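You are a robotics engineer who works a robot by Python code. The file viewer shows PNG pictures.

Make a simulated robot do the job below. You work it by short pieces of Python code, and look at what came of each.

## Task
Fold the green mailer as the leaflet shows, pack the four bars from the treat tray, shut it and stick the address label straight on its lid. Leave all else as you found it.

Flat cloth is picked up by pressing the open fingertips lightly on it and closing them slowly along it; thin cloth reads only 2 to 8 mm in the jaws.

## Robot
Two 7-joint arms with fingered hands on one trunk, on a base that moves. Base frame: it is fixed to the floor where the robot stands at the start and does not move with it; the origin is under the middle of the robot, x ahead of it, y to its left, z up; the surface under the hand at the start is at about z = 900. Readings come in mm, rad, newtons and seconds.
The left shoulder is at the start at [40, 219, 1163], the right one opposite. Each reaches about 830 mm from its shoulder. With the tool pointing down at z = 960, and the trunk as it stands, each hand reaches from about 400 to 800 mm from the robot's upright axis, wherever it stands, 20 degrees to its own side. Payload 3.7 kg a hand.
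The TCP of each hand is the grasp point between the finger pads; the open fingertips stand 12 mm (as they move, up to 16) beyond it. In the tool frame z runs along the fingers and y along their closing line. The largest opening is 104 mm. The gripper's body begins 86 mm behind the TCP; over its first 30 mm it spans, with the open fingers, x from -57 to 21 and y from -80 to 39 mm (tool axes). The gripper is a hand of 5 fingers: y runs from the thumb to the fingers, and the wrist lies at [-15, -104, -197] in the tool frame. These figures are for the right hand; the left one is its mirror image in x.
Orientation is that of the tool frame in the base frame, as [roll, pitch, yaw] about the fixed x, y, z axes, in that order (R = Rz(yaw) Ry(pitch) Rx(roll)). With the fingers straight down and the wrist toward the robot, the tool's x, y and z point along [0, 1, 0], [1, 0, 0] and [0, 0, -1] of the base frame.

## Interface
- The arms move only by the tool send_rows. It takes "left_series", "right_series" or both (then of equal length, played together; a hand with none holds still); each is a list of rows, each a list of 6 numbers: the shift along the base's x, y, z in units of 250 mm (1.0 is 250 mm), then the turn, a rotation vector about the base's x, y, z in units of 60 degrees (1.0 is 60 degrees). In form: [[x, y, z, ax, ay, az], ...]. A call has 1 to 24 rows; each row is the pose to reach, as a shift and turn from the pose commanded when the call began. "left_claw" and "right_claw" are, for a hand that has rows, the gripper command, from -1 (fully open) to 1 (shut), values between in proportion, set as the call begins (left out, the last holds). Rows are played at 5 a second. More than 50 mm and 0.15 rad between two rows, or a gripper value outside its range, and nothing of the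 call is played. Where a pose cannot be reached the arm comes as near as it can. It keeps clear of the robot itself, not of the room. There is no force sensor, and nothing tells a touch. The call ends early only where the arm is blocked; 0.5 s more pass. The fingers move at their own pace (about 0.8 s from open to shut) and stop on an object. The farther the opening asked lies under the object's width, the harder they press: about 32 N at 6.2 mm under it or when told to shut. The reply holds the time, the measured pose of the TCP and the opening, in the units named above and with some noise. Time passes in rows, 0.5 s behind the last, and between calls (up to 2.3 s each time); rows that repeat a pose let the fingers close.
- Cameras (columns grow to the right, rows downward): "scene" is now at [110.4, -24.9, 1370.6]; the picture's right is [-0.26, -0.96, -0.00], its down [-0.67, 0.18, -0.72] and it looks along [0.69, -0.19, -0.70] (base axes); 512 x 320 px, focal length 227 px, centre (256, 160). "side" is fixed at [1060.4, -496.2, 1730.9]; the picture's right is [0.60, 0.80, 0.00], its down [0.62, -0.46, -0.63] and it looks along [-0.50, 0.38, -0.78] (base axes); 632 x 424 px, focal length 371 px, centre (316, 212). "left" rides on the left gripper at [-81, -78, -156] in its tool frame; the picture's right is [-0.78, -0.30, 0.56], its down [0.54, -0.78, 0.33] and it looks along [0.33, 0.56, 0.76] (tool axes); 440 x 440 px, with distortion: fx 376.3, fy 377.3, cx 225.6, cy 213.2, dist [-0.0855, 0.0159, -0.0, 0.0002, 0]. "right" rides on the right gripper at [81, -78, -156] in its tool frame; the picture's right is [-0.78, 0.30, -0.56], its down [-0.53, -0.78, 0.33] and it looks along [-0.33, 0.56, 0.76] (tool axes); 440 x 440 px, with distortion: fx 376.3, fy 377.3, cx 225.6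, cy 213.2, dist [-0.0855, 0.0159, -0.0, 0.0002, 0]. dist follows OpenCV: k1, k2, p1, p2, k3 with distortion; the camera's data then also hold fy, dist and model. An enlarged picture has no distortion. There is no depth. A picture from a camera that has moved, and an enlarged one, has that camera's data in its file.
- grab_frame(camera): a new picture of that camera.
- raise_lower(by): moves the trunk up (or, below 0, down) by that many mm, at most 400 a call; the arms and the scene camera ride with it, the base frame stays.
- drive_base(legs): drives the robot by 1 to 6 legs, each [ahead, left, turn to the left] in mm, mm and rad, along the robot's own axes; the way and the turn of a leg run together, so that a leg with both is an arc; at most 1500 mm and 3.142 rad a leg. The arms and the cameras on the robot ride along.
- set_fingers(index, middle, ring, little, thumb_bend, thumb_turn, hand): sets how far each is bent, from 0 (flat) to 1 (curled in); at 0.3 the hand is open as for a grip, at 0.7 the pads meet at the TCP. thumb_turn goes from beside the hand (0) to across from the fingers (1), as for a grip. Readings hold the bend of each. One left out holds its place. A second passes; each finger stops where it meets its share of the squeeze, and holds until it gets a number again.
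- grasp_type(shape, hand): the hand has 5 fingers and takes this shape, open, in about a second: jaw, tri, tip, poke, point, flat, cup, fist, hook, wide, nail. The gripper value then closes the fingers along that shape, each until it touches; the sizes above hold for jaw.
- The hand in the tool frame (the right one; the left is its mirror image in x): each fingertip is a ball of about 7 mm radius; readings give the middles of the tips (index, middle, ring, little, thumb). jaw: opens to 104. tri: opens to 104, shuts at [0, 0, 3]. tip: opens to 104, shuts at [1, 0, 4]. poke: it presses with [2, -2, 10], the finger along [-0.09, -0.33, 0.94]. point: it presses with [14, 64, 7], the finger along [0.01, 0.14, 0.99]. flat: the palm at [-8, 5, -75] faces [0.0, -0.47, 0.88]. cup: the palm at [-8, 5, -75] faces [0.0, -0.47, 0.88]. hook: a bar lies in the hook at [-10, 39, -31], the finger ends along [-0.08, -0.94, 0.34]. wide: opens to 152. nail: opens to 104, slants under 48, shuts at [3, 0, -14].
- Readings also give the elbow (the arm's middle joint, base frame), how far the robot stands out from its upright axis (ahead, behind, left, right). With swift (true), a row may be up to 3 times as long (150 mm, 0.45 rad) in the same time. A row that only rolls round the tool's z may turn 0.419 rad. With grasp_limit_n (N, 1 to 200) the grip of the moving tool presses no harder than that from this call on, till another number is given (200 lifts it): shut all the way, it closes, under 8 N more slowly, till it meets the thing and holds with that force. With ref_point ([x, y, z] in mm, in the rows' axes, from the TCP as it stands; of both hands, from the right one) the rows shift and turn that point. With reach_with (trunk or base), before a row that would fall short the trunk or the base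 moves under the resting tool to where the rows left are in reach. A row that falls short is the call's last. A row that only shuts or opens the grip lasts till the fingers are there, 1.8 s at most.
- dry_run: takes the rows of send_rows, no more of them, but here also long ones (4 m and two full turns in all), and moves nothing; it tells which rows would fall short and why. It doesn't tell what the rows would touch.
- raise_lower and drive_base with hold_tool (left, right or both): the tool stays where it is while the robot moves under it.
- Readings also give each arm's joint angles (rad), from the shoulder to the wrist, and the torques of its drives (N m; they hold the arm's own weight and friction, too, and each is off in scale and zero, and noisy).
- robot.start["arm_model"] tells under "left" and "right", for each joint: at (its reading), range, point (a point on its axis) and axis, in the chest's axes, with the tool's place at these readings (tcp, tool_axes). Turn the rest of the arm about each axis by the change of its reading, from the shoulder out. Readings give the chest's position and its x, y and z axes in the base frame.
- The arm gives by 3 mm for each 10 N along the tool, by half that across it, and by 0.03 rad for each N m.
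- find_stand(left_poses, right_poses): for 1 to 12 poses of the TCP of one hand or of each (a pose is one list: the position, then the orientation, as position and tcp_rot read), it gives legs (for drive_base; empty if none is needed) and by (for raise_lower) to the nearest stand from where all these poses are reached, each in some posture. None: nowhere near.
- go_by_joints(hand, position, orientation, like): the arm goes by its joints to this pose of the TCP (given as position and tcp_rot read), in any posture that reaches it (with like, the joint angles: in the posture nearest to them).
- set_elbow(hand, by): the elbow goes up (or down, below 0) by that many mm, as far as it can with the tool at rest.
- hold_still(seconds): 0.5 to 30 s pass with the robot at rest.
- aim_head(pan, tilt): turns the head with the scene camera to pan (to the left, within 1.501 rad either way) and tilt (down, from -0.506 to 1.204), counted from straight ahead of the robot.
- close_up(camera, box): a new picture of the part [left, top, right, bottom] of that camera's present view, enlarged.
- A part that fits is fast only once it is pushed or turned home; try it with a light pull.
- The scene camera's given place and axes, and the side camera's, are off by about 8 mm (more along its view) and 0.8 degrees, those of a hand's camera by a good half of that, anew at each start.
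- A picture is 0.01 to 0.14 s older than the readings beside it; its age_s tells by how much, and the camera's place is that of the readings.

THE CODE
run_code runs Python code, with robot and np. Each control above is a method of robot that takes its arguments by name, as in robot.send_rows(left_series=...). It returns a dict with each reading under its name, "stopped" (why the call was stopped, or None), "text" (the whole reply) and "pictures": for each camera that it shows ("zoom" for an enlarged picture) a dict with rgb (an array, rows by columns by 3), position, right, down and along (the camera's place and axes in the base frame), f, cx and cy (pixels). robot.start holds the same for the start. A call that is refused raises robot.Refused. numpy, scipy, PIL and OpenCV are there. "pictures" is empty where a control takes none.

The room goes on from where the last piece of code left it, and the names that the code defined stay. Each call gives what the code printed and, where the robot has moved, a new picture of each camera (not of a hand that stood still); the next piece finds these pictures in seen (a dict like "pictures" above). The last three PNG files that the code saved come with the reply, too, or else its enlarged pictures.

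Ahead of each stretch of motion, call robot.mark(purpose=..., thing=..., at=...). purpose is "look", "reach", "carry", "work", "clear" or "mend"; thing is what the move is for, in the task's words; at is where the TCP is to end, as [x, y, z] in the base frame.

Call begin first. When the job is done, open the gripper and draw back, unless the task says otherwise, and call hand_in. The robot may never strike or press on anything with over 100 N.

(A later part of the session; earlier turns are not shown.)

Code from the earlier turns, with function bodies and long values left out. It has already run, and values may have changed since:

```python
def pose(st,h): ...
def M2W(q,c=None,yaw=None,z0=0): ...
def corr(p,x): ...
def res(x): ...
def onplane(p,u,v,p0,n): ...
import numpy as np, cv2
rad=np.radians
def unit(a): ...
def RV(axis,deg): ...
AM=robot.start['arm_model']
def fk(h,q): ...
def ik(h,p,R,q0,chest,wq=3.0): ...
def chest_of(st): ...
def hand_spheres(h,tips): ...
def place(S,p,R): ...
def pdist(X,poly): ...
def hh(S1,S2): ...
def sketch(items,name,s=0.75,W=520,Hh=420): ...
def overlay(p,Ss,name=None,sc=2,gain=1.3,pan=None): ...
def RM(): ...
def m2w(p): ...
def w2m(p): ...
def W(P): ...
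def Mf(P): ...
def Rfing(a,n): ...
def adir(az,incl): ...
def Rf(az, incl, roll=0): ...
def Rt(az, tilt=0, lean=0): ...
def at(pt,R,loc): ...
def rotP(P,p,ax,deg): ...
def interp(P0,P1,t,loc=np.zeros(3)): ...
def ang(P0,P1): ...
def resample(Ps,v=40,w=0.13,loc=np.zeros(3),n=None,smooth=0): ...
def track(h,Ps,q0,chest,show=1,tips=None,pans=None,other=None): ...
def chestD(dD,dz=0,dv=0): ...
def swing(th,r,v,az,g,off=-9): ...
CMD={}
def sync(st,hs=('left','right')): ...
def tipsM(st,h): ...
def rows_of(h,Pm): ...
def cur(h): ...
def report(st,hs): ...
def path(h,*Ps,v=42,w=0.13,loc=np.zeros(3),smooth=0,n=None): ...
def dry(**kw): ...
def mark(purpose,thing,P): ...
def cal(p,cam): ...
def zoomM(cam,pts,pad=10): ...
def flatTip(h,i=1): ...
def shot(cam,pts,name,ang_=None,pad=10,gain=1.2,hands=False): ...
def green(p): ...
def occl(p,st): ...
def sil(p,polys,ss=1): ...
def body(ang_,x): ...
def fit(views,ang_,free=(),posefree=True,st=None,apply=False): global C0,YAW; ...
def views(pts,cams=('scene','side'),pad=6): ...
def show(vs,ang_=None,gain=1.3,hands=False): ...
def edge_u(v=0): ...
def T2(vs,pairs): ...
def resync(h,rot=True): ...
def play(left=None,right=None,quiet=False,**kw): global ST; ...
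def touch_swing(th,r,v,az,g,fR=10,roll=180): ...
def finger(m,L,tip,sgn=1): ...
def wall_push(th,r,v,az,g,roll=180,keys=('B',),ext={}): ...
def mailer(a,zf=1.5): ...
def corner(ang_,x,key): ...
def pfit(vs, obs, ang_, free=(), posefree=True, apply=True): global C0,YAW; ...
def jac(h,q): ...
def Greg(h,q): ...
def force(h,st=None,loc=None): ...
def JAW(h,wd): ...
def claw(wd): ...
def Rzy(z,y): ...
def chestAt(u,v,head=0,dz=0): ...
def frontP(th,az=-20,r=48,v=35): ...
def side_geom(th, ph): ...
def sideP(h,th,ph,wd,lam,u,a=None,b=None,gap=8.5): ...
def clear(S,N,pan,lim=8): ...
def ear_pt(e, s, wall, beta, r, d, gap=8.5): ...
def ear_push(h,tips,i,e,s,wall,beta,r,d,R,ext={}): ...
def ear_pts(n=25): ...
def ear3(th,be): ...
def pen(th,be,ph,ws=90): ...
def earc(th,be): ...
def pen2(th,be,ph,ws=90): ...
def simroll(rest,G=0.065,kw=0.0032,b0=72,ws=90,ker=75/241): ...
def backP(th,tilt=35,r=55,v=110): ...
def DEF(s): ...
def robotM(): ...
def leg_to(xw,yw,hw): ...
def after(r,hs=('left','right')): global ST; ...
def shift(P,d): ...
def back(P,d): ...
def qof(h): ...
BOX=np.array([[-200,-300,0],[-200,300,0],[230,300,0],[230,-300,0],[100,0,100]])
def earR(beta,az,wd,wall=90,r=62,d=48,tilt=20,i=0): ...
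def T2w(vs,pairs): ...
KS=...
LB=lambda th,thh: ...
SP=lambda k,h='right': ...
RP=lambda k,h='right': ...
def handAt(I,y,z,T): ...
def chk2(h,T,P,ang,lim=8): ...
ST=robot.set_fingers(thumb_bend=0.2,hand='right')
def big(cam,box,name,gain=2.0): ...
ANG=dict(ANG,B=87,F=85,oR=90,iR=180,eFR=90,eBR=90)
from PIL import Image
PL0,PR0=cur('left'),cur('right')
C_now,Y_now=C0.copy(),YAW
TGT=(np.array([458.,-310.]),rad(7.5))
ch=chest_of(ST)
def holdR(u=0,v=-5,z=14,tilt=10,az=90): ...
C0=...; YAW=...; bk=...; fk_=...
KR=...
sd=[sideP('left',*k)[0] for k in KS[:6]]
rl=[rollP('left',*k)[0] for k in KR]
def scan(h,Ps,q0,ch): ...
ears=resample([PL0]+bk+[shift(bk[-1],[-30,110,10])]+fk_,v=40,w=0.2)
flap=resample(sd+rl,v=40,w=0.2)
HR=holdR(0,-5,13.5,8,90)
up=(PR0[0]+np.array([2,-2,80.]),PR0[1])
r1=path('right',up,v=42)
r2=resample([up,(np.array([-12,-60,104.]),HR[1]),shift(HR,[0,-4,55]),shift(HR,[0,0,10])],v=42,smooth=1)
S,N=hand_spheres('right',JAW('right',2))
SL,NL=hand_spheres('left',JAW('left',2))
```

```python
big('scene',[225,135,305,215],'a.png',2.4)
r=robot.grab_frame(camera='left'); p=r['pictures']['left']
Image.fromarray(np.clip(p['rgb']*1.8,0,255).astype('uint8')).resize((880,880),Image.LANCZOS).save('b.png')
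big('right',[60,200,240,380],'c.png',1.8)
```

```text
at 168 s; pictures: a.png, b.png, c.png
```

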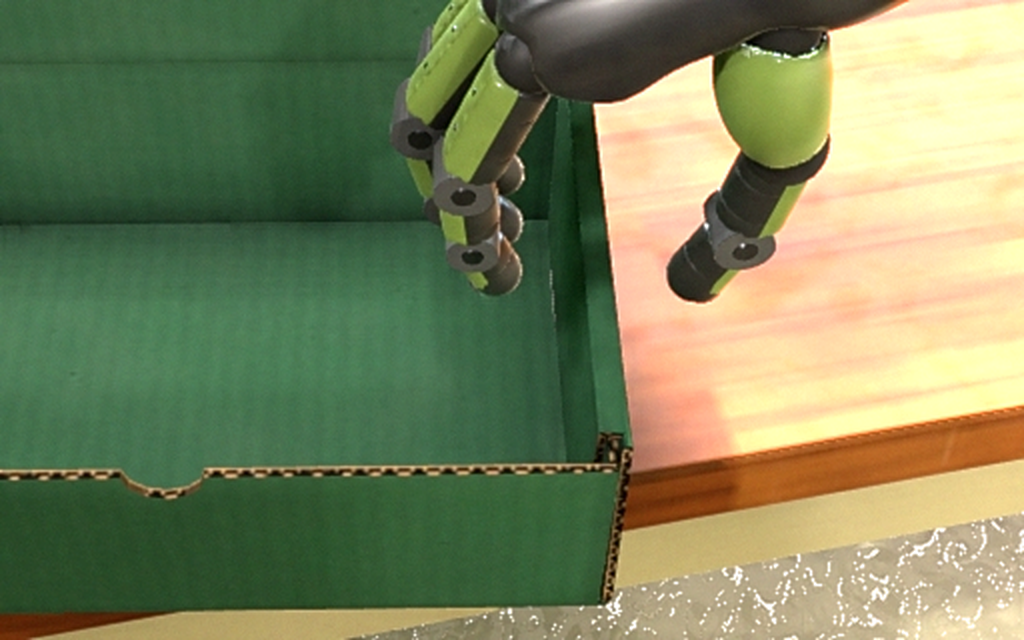

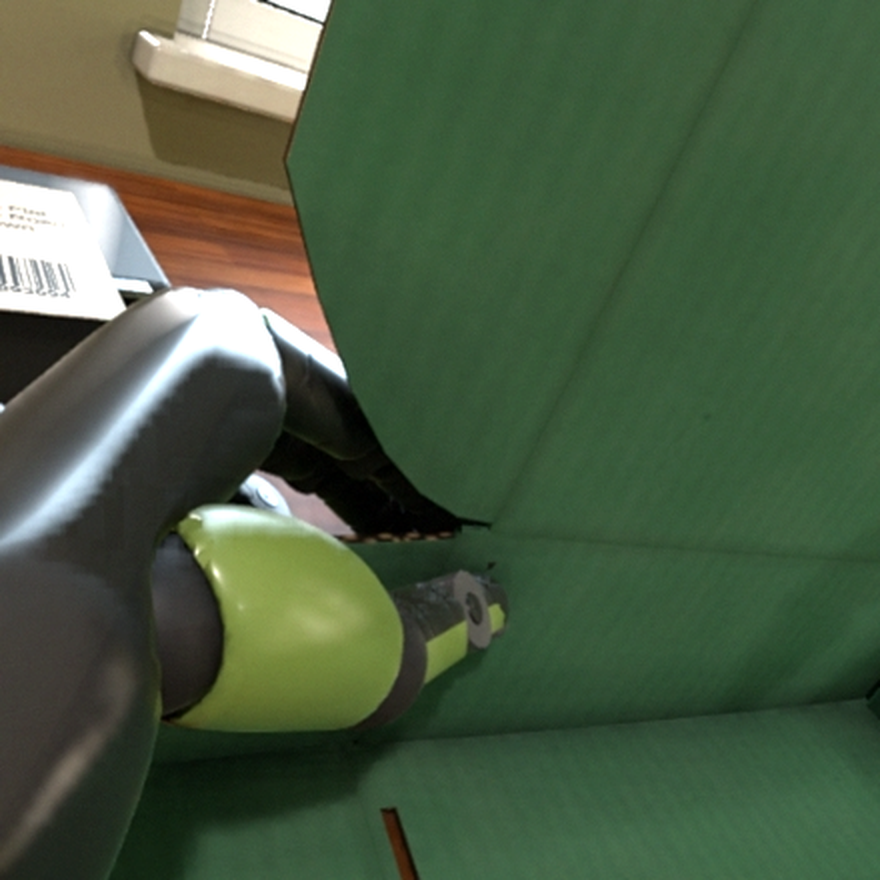

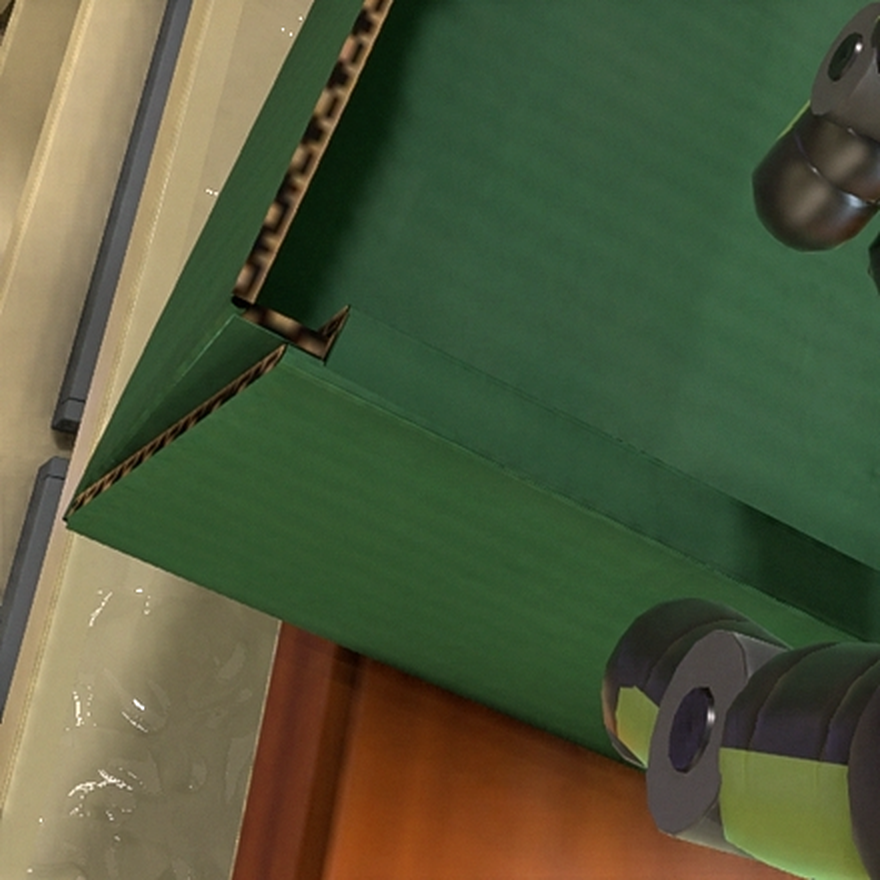

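```python
HR=holdR(-3,-5,13.5,8,80)
print(chk('right',2,HR,ANG,14))
r2=path('right',(np.array([-14,-60,104.]),HR[1]),shift(HR,[0,-4,55]),shift(HR,[0,0,12]),v=42,smooth=1)+[shift(HR,[0,0,4]),HR]
margins('right',r2,qof('right'),chest_of(ST))
print('free',np.round(force('right'),1))
play(right=r2,right_claw=claw(2))
print(np.round(force('right'),1), np.round(force('left'),1))
```

```text
['base:thT -1', 'table:thT 2']
right 0.26(j3) 0.30(j3) 0.32(j3) 0.32(j3) 0.33(j3) 0.34(j3)
right pushes with [ 0.2 -0.6  1.6] dtau [-0.7   1.16  1.39 -0.95  0.16  0.08 -0.03]
Traceback (most recent call last):
  File "code144", line 5, in <module>
    print('free',np.round(force('right'),1))
                 ~~~~~~~~^^^^^^^^^^^^^^^^^^
TypeError: unsupported operand type(s) for *: 'NoneType' and 'float'
at 168 s; pictures: none, as the robot has not moved
```

```python
play(right=r2,right_claw=claw(2))
force('right'); force('left')
```

```text
right tcp [-4.  -7.5 18.1] dev [-1.  -2.5  4.6] rot [-0.2  0.2  0.1] w 0.0 q [ 1.93  0.18 -2.33  1.53 -0.2   0.32  2.01] elb [-151. -342.  364.]
   tips [[-9.2, -2.1, 13.7], [8.2, -3.3, 15.0], [24.6, -5.1, 18.9], [38.6, -10.7, 31.0], [-6.5, -15.1, 14.5]] bend [0.69, 0.7, 0.7, 0.71, 0.7, 1.0]
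right pushes with [ 2.8  5.5 -8.1] dtau [-4.1  -1.23  0.04 -0.26 -0.09 -0.2   0.08]
left pushes with [ 0.9 -0.2  0.8] dtau [ 2.62 -0.6   0.91 -0.72  0.1  -0.35  0.14]
at 170 s; pictures: scene, right, side
```

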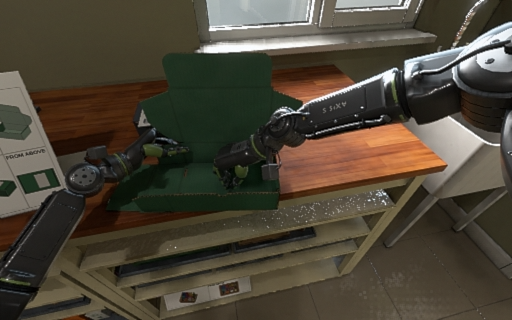

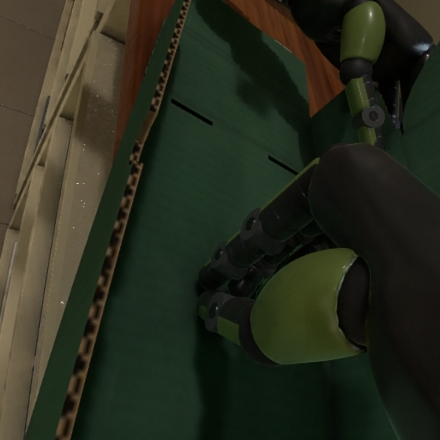

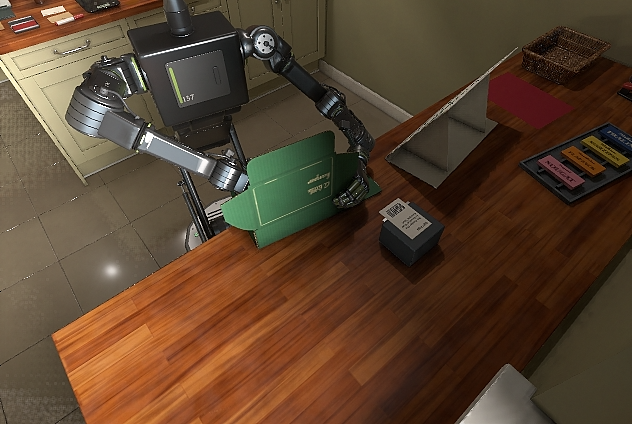

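```python
u,v,hd=robotM(); print(u,v,hd)
c,s=np.cos(TGT[1]),np.sin(TGT[1]); pw=TGT[0]+np.array([c*u-s*v,s*u+c*v]); hw=TGT[1]+rad(hd)
leg=leg_to(pw[0],pw[1],hw); print(np.round(pw),hw,np.round(leg,3))
relR=(u,v,hd); CL,CR=cur('left'),cur('right')
robot.mark(purpose='carry',thing='green mailer (slide it clear of the leaflet)',at=[float(TGT[0][0]),float(TGT[0][1]),918.])
r=robot.drive_base(legs=[leg])
print(r['stopped'],r['robot x, y, heading'],r['time_s']); print(r['text'][:300])
ST=r
x,y,h=r['robot x, y, heading']; YAW=h-rad(hd); c,s=np.cos(YAW),np.sin(YAW); C0=np.array([x-(c*u-s*v),y-(s*u+c*v)])
print(C0,np.degrees(YAW)); print(np.round(Mf(pose(ST,'left'))[0],1),np.round(Mf(pose(ST,'right'))[0],1)); force('right'); force('left')
```

```text
-483.66293725473895 -74.80203658846398 -0.5792281786259317
[ -12. -447.] 0.12079025506222235 [  24.82 -273.      0.27]
None [-11.1, -444.5, 0.113] 171.9
time_s: 171.9
left_position: [527.9, -186.8, 965.9]
left_tcp_rot: [2.446, 1.041, 1.168]
left_grip_width: 0.3
left_shape: jaw
left_bend: [0.7, 0.71, 0.72, 0.71, 0.7, 1.0]
left_fingertips: [[-6.9, 8.2, 4.2], [8.5, 4.9, 3.7], [27.7, 1.5, 0.1], [43.0, 4.0, -12.4], [-1.2, -5.2, 2.0]]
left_joint angles: [
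[ 459.72 -310.87] 7.053651263604235
[ 82.9 114.8  65.9] [-4.2 -4.6 14.6]
right pushes with [-0.4 -0.8 -1.3] dtau [-1.93  1.02  0.34 -0.04 -0.07  0.34  0.03]
left pushes with [1.3 2.2 1. ] dtau [ 2.88  0.77  1.39 -1.12 -0.2   0.05  0.21]
at 172 s; pictures: scene, right, left, side
```

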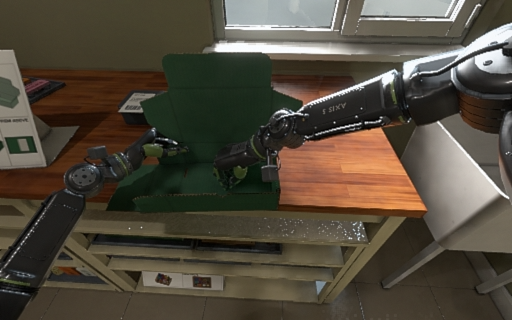

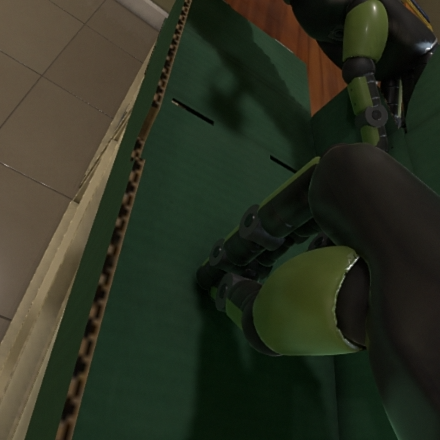

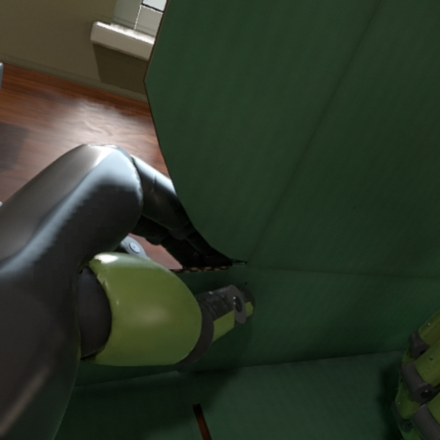

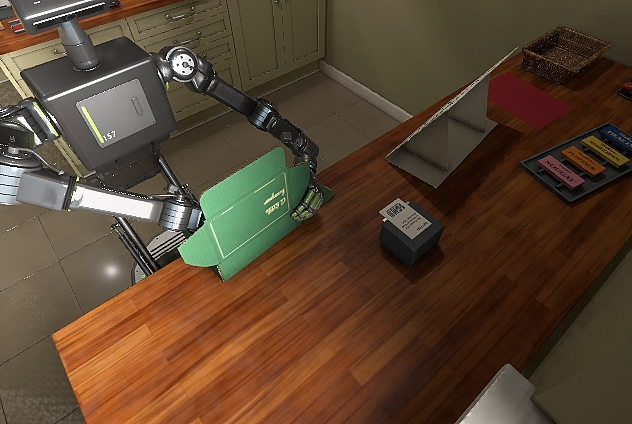

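```python
print(type(CMD),CMD.keys(),CMD['left'])
CMD['left']=W(CL); CMD['right']=W(CR)
report(ST,['left','right'])
print(ST['right_fingertips'])
vs=views(BOX); show6(vs,ANG,[0,0,0,0,0,0])
print([round(float(edge_u(v))) for v in(-120,0,120,200,280)])
```

```text
<class 'dict'> dict_keys(['left', 'right']) (array([555.46, -66.4 , 966.1 ]), array([[ 0.31,  0.94,  0.1 ],
       [ 0.4 , -0.04, -0.91],
       [-0.86,  0.33, -0.39]]))
left tcp [ 82.9 114.8  65.9] dev [-1.2  1.3 -0.2] rot [-0.3  0.1 -0.1] w 0.3 q [ 0.36  0.69 -0.23  1.64  1.69 -0.61  0.14] elb [-340.  342.   38.]
   tips [[89.8, 108.7, 72.9], [90.5, 115.6, 58.7], [91.4, 126.9, 42.4], [94.8, 145.0, 34.9], [78.1, 112.0, 64.5]] bend [0.7, 0.71, 0.72, 0.71, 0.7, 1.0]
right tcp [-4.2 -4.6 14.6] dev [-1.2  0.4  1.1] rot [-0.2  0.   0.4] w 0.0 q [ 1.93  0.19 -2.32  1.54 -0.2   0.31  2.01] elb [-148. -344.  360.]
   tips [[-10.0, 0.7, 11.4], [5.5, -1.7, 11.6], [23.3, -6.2, 14.7], [38.3, -7.6, 27.6], [-3.2, -3.7, 14.8]] bend [0.7, 0.71, 0.71, 0.71, 0.75, 1.0]
[[6.6, 3.8, 3.8], [-9.1, 4.1, 3.6], [-27.4, 3.1, 0.3], [-42.4, 5.9, -12.3], [-0.9, 1.1, -0.1]]
[-54, -47, -40, -35, -30]
at 172 s; pictures: o1.png, o2.png
```

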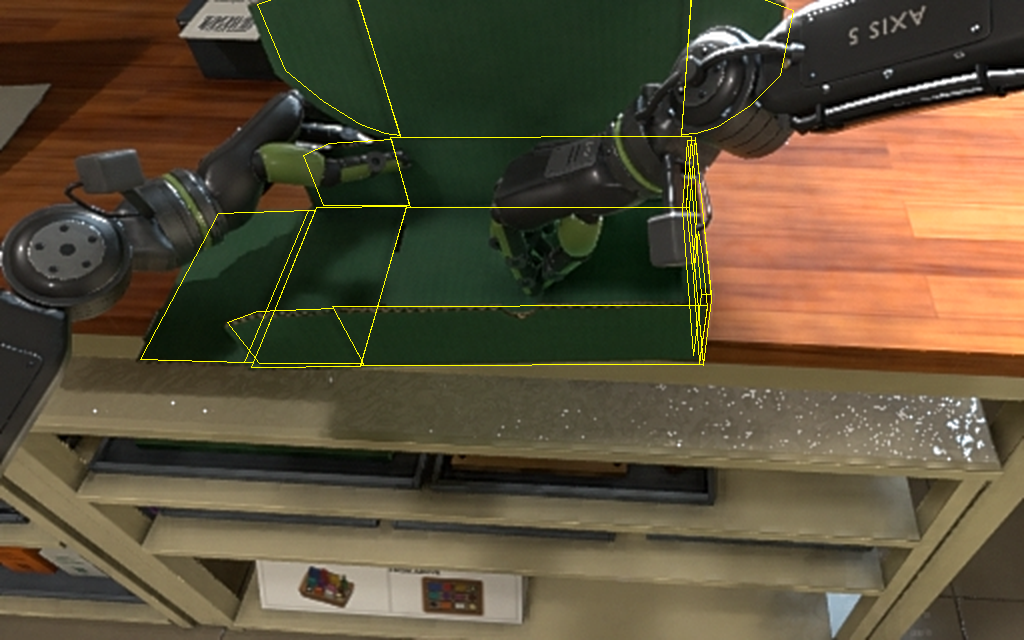

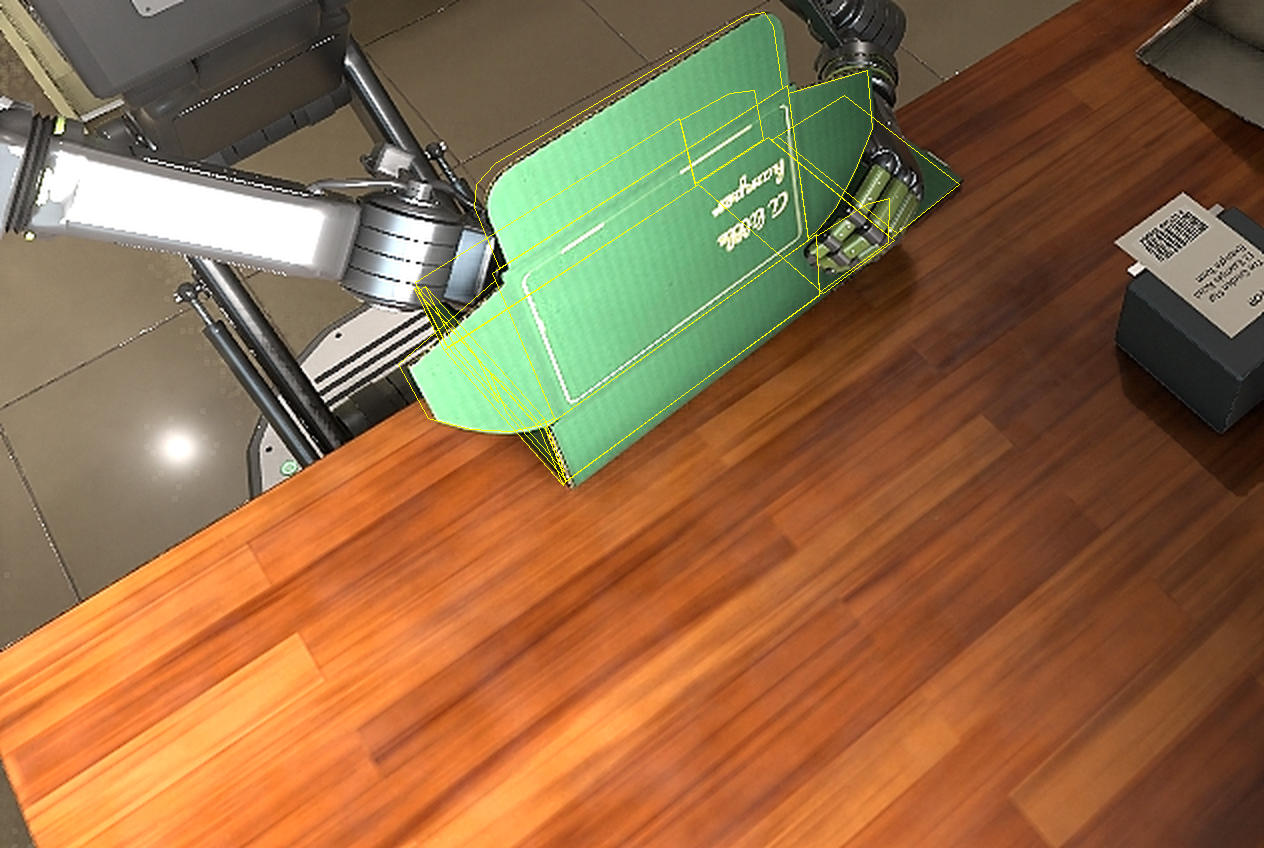

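```python
ANG.update(lid=3,F=85.5,B=88)
WD=50
BK=[(0,-76,26,60),(20,-76,28,58),(45,-72,32,55),(70,-66,36,52),(90,-62,40,49),(112,-56,42,47),(135,-50,44,45),(148,-46,44,45),(160,-42,44,45)]
bk=[]
for b,az,t,d in BK:
    P,n,off=pokeP(1,b,az,t,WD,0,r=56,d=d); bk.append(P)
    print(b,np.round(P[0]),n,off,chk('left',WD,P,dict(ANG,eBL=b),12),round(hh(place(hand_spheres('left',JAW('left',WD))[0],*P),place(S,*HR))))
pre=[cur('left'),(np.array([78,150,62.]),interp(cur('left'),bk[0],0.6)[1]),shift(bk[0],[6,0,0])]
rowsB=resample(pre+bk[:7],v=24,w=0.12,smooth=1)
print(len(rowsB))
for P in rowsB[:5]: print(np.round(P[0]),chk('left',WD,P,ANG,8))
margins('left',rowsB+bk[7:],qof('left'),chest_of(ST))
```

```text
0 [ 59. 181.  55.] ringT 10.0 ['eBL:ringT -0'] 136
20 [ 37. 179.  56.] idxT 8.5 ['eBL:idxT -0'] 133
45 [ 15. 164.  57.] idxT 8.0 ['eBL:idxT -0'] 117
70 [  3. 141.  58.] idxT 8.5 ['eBL:idxT -0'] 93
90 [  0. 122.  59.] idxT 8.5 ['eBL:idxT -0'] 73
112 [  4. 100.  59.] idxT 8.0 ['eBL:idxT -0'] 47
135 [14. 81. 59.] idxT 8.0 ['eBL:idxT -0'] 25
148 [22. 71. 59.] idxT 8.0 ['eBL:idxT -0'] 14
160 [30. 63. 58.] idxT 8.5 ['eBL:idxT -0'] 4
10
[ 81. 132.  64.] []
[ 78. 151.  62.] []
[ 69. 170.  57.] []
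[ 54. 180.  55.] ['eBL:ringT -5']
[ 33. 176.  56.] ['eBL:mid 4']
left 0.86(j4) 0.84(j4) 0.82(j4) 0.76(j4) 0.65(j4) 0.50(j4) 0.36(j4) 0.27(j4) 0.23(j4) 0.24(j4) 0.27(j4) 0.30(j4)
at 172 s; pictures: none, as the robot has not moved
```

```python
HR=shift(HR,[0,0,-5])
mark('work','green mailer (back-left ear)',bk[6])
play(left=[cur('left'),cur('left')],right=[HR,HR],left_claw=claw(WD))
force('right')
rowsB=resample(pre+bk[:7],v=18,w=0.12,smooth=1)
if ST['left_grip_width']>35:
    play(left=rowsB); force('left'); force('right'); report(ST,['right'])
    big('scene',[120,110,300,222],'a.png',2.4)
```

```text
left tcp [ 82.6 114.7  64.9] dev [-1.5  1.3 -1.2] rot [-0.2  0.   0.1] w 50.1 q [ 0.36  0.69 -0.23  1.64  1.69 -0.61  0.14] elb [-340.  340.   36.]
   tips [[112.1, 111.4, 79.2], [116.2, 118.1, 64.5], [119.7, 129.5, 51.7], [123.4, 147.7, 43.5], [52.8, 108.0, 53.3]] bend [0.51, 0.51, 0.51, 0.51, 0.51, 1.0]
right tcp [-4.6 -4.8 14.1] dev [-1.6  0.2  5.6] rot [0.1 0.  0.3] w 0.0 q [ 1.92  0.19 -2.32  1.53 -0.2   0.31  2.  ] elb [-148. -342.  357.]
   tips [[-10.4, 0.6, 10.9], [5.1, -1.8, 11.1], [22.9, -6.4, 14.2], [37.9, -7.9, 27.1], [-3.6, -3.9, 14.4]] bend [0.7, 0.71, 0.71, 0.71, 0.75, 1.0]
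right pushes with [ 1.9 -0.  -7.7] dtau [-4.06  0.4  -1.7  -0.17 -0.56  0.2  -0.11]
left tcp [13.9 82.6 61.6] dev [-0.   1.9  2.6] rot [-0.3  0.1  0.2] w 49.5 q [ 0.4   0.61 -0.45  2.28  0.23 -1.46  1.72] elb [-324.  318.   26.]
   tips [[41.8, 96.7, 62.7], [35.8, 105.9, 50.8], [26.3, 117.4, 41.5], [15.4, 134.3, 38.4], [-8.8, 59.3, 59.5]] bend [0.52, 0.51, 0.51, 0.51, 0.51, 1.0]
left pushes with [ 6.6  0.3 -2.8] dtau [ 1.11 -0.28  0.59 -2.15 -0.22 -0.13  0.11]
right pushes with [ 1.3 -0.4 -7.3] dtau [-3.7   0.53 -1.9   0.49 -0.6   0.14 -0.08]
right tcp [-4.5 -4.8 14.1] dev [-1.5  0.2  5.6] rot [0.1 0.2 0.3] w 0.0 q [ 1.92  0.19 -2.32  1.53 -0.2   0.31  2.  ] elb [-148. -342.  357.]
   tips [[-10.3, 0.5, 10.9], [5.2, -1.8, 11.1], [23.0, -6.3, 14.2], [38.0, -7.9, 27.0], [-3.5, -3.9, 14.4]] bend [0.7, 0.71, 0.71, 0.71, 0.75, 1.0]
at 176 s; pictures: scene, left, side, a.png
```

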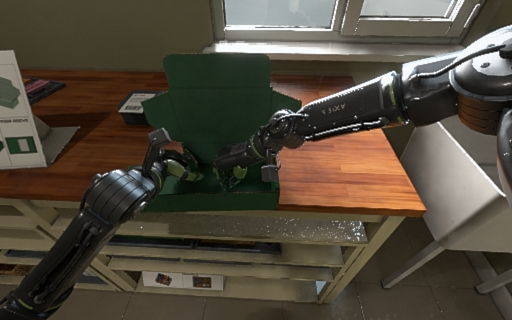

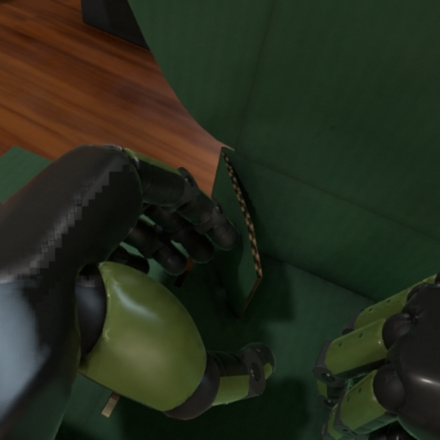

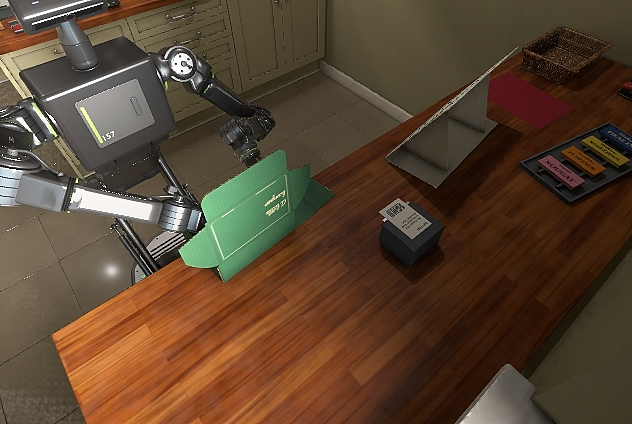

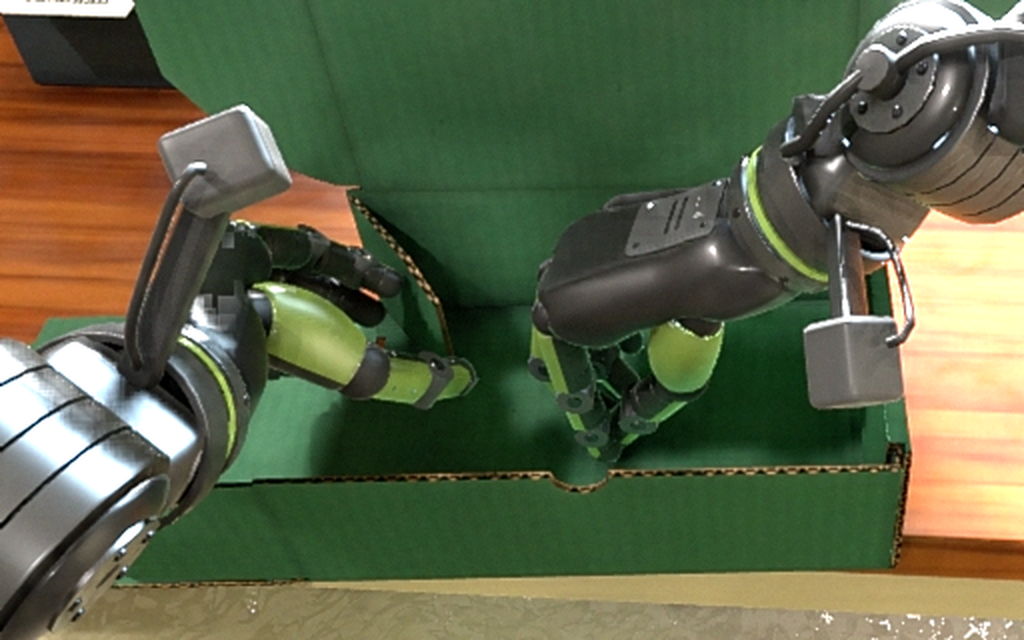

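```python
ANG['eBL']=132
vs=views(BOX,('scene','side'))
pl=cal(robot.close_up(camera='left',box=[140,110,340,330])['pictures']['zoom'],'left') if False else None
vl=views([[80,120,80],[20,60,0],[20,60,80],[80,60,0],[20,130,60]],('left',),pad=20)
show6([vs[0],vl[0]],ANG,[0,0,0,0,0,0],gain=2.0,keys=['eBL','B','F','eFL','base','oR'])
```

```text
at 176 s; pictures: o1.png, o2.png
```

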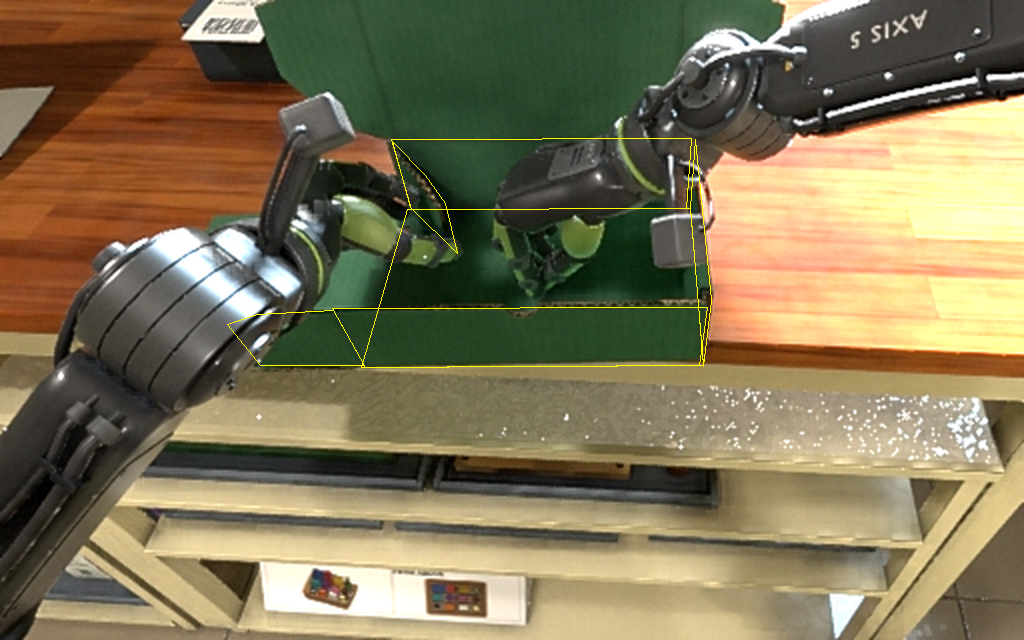

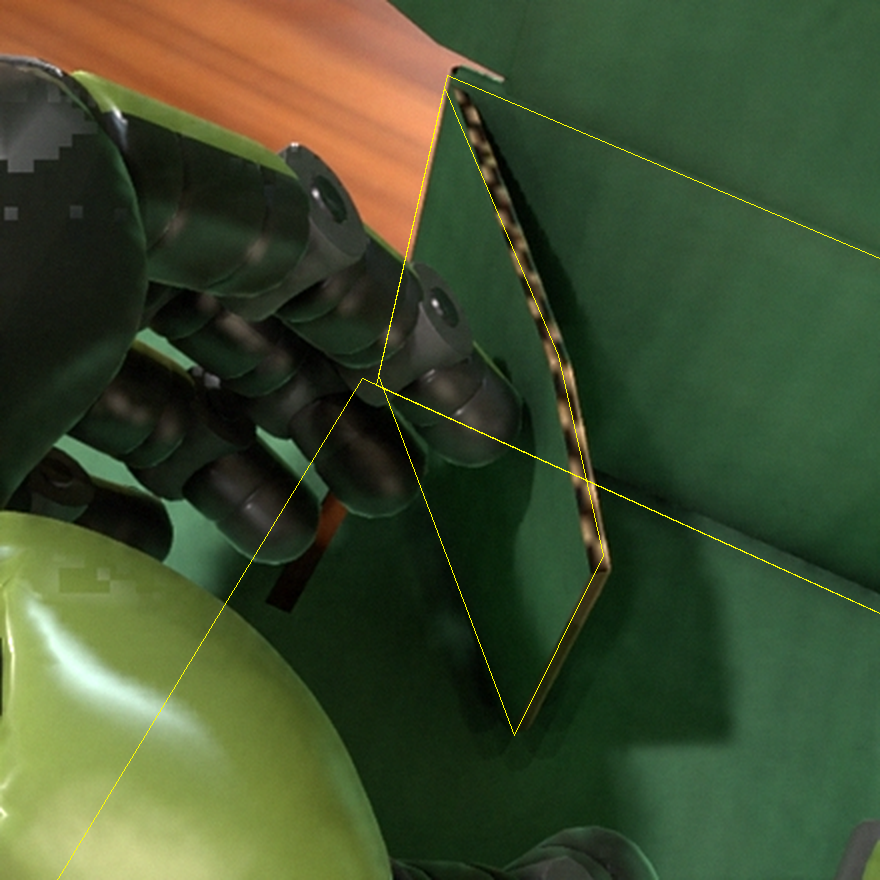

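```python
play(left=path('left',shift(bk[7],[1,-1,0]),n=3)); force('left'); report(ST,['right'])
ANG['eBL']=146
vs=views(BOX,('scene',))
vl=views([[80,120,80],[20,60,0],[20,60,80],[80,60,0],[20,130,60]],('left',),pad=20)
show6([vs[0],vl[0]],ANG,[0,0,0,0,0,1],gain=2.0,keys=['eBL','B','F','eFL','base','oR'])
```

```text
left tcp [21.9 71.  60.1] dev [-1.   1.1  1.4] rot [-0.4  0.   0.2] w 50.2 q [ 0.45  0.54 -0.52  2.26  0.13 -1.53  1.77] elb [-310.  298.   20.]
   tips [[50.6, 88.4, 61.0], [42.0, 95.8, 49.3], [31.7, 106.6, 40.0], [19.7, 122.7, 36.9], [0.8, 46.2, 58.0]] bend [0.51, 0.51, 0.51, 0.51, 0.51, 1.0]
left pushes with [ 5.8  0.4 -3.1] dtau [ 0.23 -0.51  0.46 -2.02 -0.22 -0.17  0.14]
right tcp [-4.5 -4.9 14.2] dev [-1.5  0.1  5.7] rot [0.1 0.  0.3] w 0.0 q [ 1.92  0.19 -2.32  1.53 -0.2   0.31  2.  ] elb [-148. -342.  357.]
   tips [[-10.2, 0.4, 11.0], [5.3, -2.0, 11.2], [23.1, -6.5, 14.3], [38.0, -8.0, 27.2], [-3.6, -2.9, 15.5]] bend [0.7, 0.71, 0.71, 0.71, 0.75, 1.0]
at 177 s; pictures: scene, left, side, o1.png, o2.png
```

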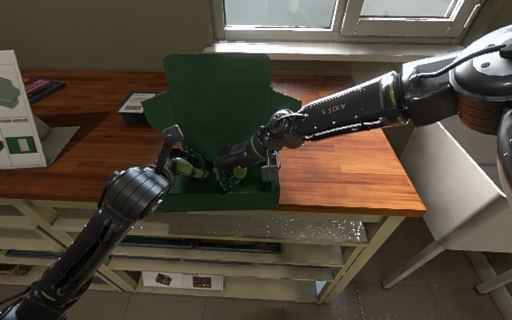

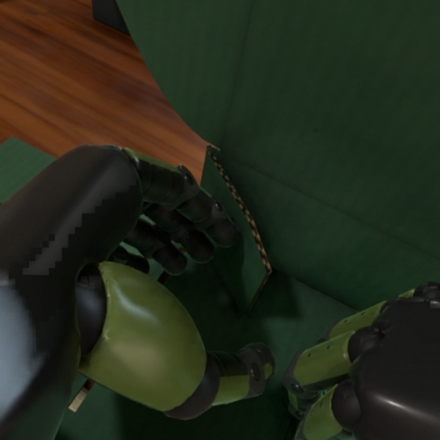

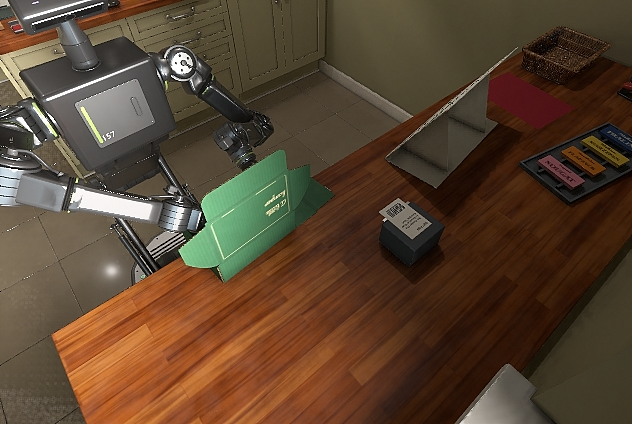

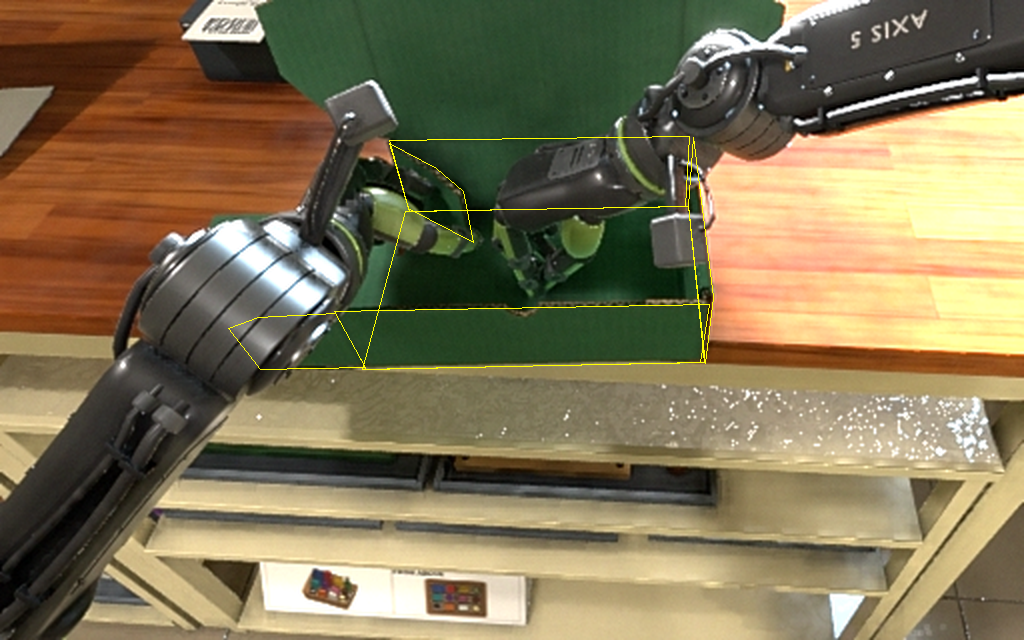

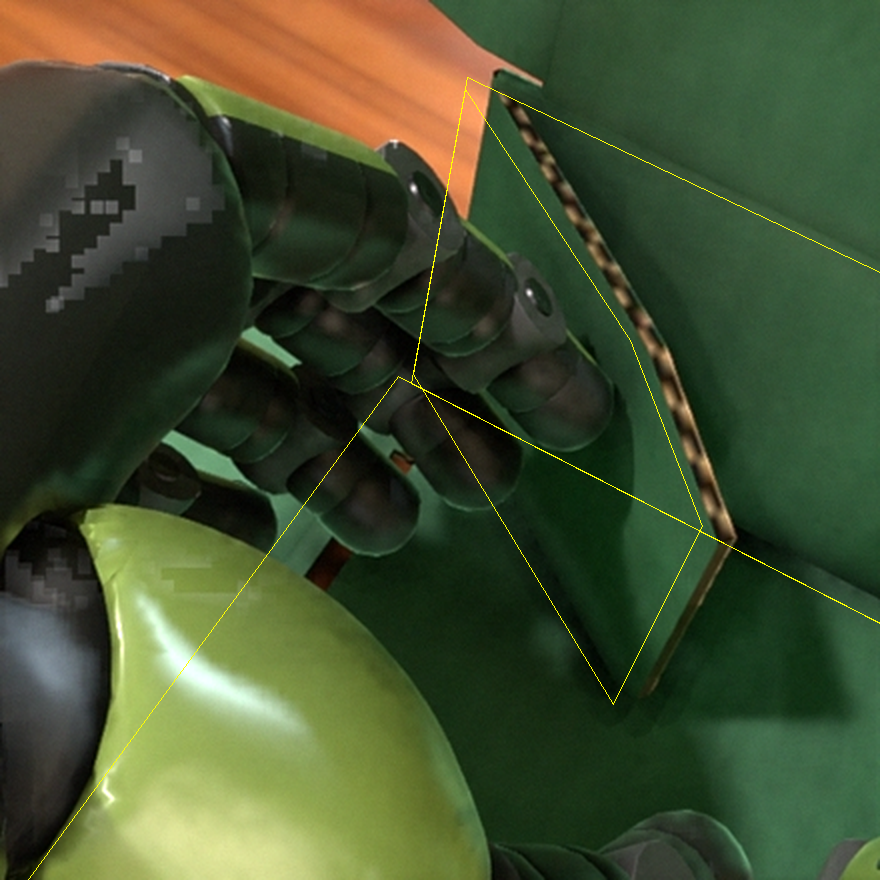

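```python
reframe([1,-1,0,0,0,0.3])
SLw=hand_spheres('left',JAW('left',WD))[0]
nb=[]
for b,az,t,d in [(158,-50,44,44),(170,-55,44,43)]:
    P,n,off=pokeP(1,b,az,t,WD,0,r=56,d=d); nb.append(P)
    print(b,np.round(P[0]),n,off,chk('left',WD,P,dict(ANG,eBL=b),12),round(hh(place(SLw,*P),place(S,*Mf(pose(ST,'right'))))))
margins('left',nb,qof('left'),chest_of(ST))
play(left=path('left',*nb,n=4)); force('left')
ANG['eBL']=168
vs=views(BOX,('scene',))
vl=views([[80,120,80],[20,60,0],[20,60,80],[80,40,0],[20,130,60]],('left',),pad=20)
show6([vs[0],vl[0]],ANG,[0,0,0,0,0,0],gain=2.0,keys=['eBL','B','F','eFL','base','oR'])
```

```text
C0 [ 460.8 -311.7] yaw 7.35 edge [-56, -48, -40, -35, -30]
158 [27. 69. 59.] idxT 8.5 ['eBL:idxT -0'] 11
170 [35. 69. 58.] idxT 8.0 ['B:idxT 7', 'eBL:idxT -0', 'lid:idx 11'] 12
left 0.30(j4) 0.34(j4)
left tcp [34.4 70.1 59. ] dev [-0.6  1.5  0.8] rot [-0.2  0.  -0.1] w 50.3 q [ 0.45  0.6  -0.47  2.19  0.3  -1.36  1.65] elb [-310.  318.   31.]
   tips [[65.6, 82.6, 59.9], [58.3, 91.4, 48.2], [49.9, 103.7, 39.0], [40.7, 121.5, 35.9], [9.6, 49.0, 56.8]] bend [0.51, 0.51, 0.51, 0.51, 0.51, 1.0]
left pushes with [ 5.6  0.7 -2.3] dtau [ 0.7  -0.06  0.86 -1.94 -0.38 -0.21  0.18]
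at 179 s; pictures: scene, left, side, o1.png, o2.png
```

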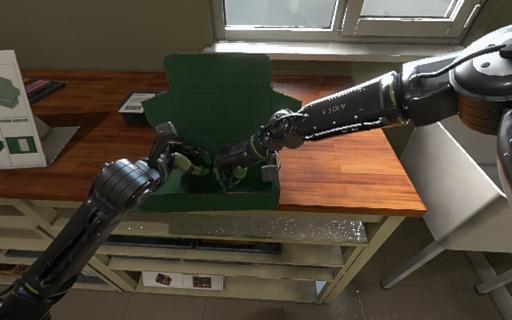

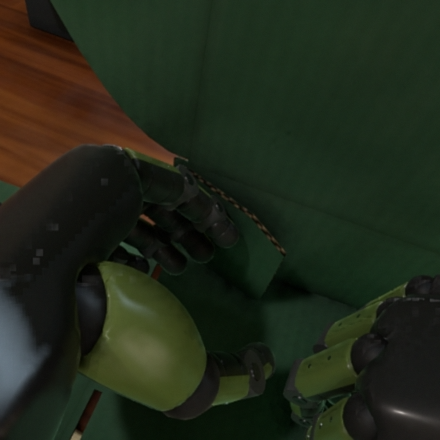

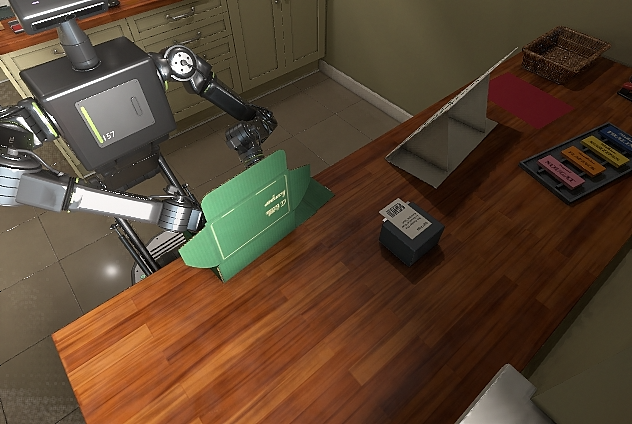

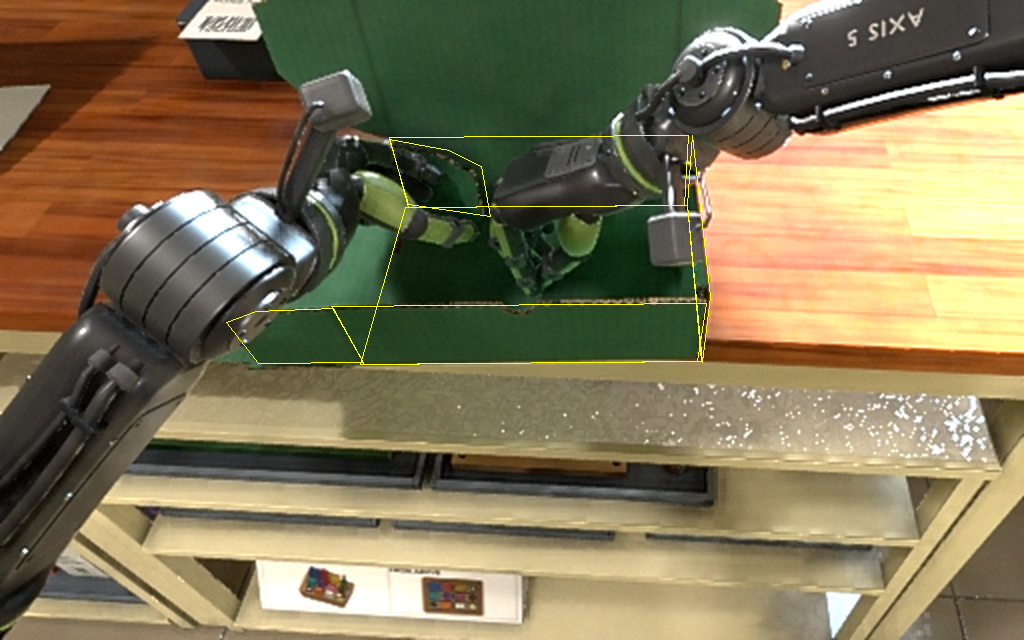

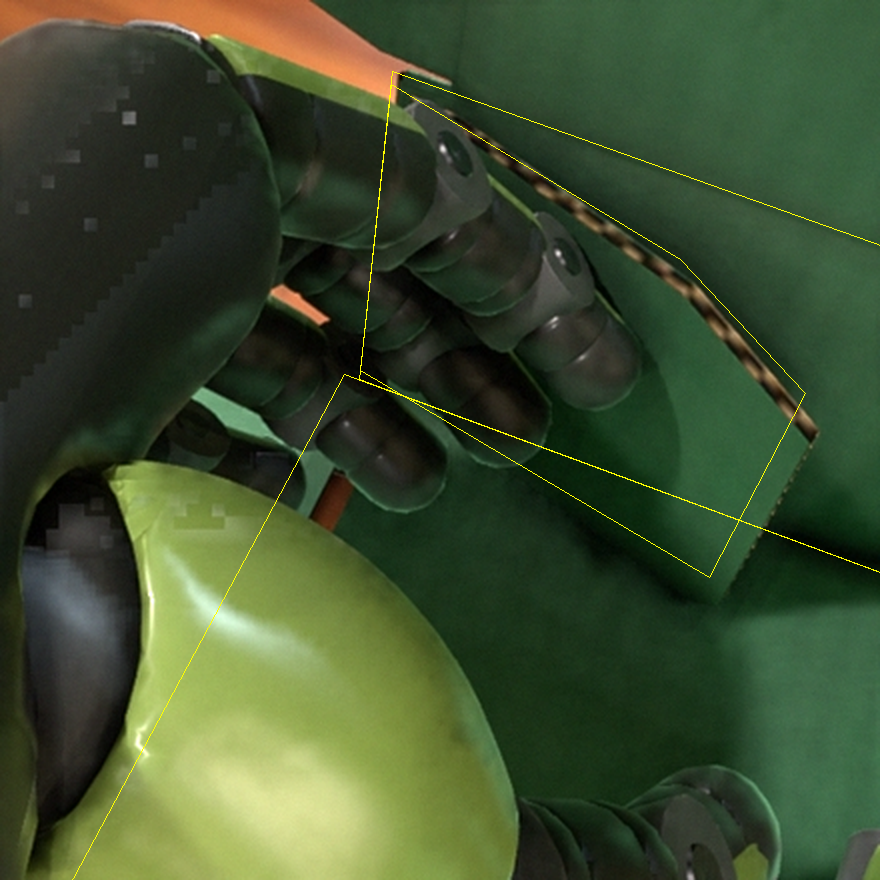

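```python
XR=place(S,*Mf(pose(ST,'right'))); ch=chest_of(ST)
def evalF(b,d,wd,az,t,roll,r=56):
    P,n,off=pokeP(-1,b,az,t,wd,4,r=r,d=d,wall=85.5,roll=roll)
    Sx,Nx=hand_spheres('left',JAW('left',wd)); X=place(Sx,*P); pn=mailer(dict(ANG,eBL=82,eFL=b))
    cl={k:(pdist(X[:,:3],pn[k])-X[:,3]).min()-1.5 for k in('eBL','F','oL','iL','base','fL','lid')}
    cl['R']=hh(X,XR)
    rr=ik('left',*W(P),qof('left'),ch); q=rr[0]; rg=np.array(AM['left']['range']); m=np.minimum(q-rg[:,0],rg[:,1]-q).min()
    k=min(cl,key=cl.get)
    return P,n,off,k,cl[k],m if rr[1]<1.5 else -1
for b,d in [(0,60),(45,55),(90,50),(120,47),(145,45),(168,44)]:
    res_=[]
    for az in(-110,-95,-80,-65):
        for t in(30,45,60):
            for roll in(0,20):
                P,n,off,k,c,m=evalF(b,d,8,az,t,roll)
                if off<11 and m>0.12: res_.append((round(min(c,15)),round(m,2),az,t,roll,n,off,k))
    print(b,sorted(res_,reverse=True)[:7])
```

```text
0 []
45 []
90 [(12, np.float64(0.33), -65, 30, 20, 'thT', np.float64(9.0), 'eBL'), (12, np.float64(0.26), -65, 45, 20, 'idxT', np.float64(9.0), 'eBL'), (11, np.float64(0.25), -65, 30, 0, 'thT', np.float64(9.0), 'eBL'), (10, np.float64(0.22), -65, 60, 0, 'th', np.float64(9.5), 'eBL'), (10, np.float64(0.21), -65, 45, 0, 'thT', np.float64(9.0), 'eBL'), (9, np.float64(0.43), -80, 30, 0, 'thT', np.float64(9.0), 'eBL'), (8, np.float64(0.36), -80, 45, 0, 'idxT', np.float64(9.0), 'eBL')]
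120 [(5, np.float64(0.38), -80, 30, 0, 'thT', np.float64(9.0), 'eBL'), (5, np.float64(0.31), -80, 45, 0, 'th', np.float64(10.0), 'eBL'), (-1, np.float64(0.39), -80, 45, 20, 'thT', np.float64(9.0), 'eBL'), (-1, np.float64(0.33), -80, 60, 20, 'th', np.float64(9.5), 'eBL'), (-2, np.float64(0.47), -80, 30, 20, 'thT', np.float64(9.0), 'eBL'), (-2, np.float64(0.41), -95, 60, 0, 'thT', np.float64(9.0), 'eBL'), (-3, np.float64(0.48), -95, 45, 0, 'thT', np.float64(9.0), 'eBL')]
145 [(9, np.float64(0.6), -110, 60, 20, 'thT', np.float64(9.0), 'eBL'), (-3, np.float64(0.71), -110, 45, 20, 'thT', np.float64(9.0), 'eBL'), (-4, np.float64(0.52), -95, 45, 20, 'th', np.float64(10.5), 'eBL'), (-5, np.float64(0.62), -95, 30, 20, 'th', np.float64(9.5), 'eBL'), (-6, np.float64(0.61), -110, 45, 0, 'thT', np.float64(9.0), 'eBL'), (-9, np.float64(0.73), -110, 30, 0, 'thT', np.float64(9.0), 'eBL'), (-10, np.float64(0.55), -110, 30, 20, 'thT', np.float64(9.0), 'eBL')]
168 []
at 179 s; pictures: none, as the robot has not moved
```

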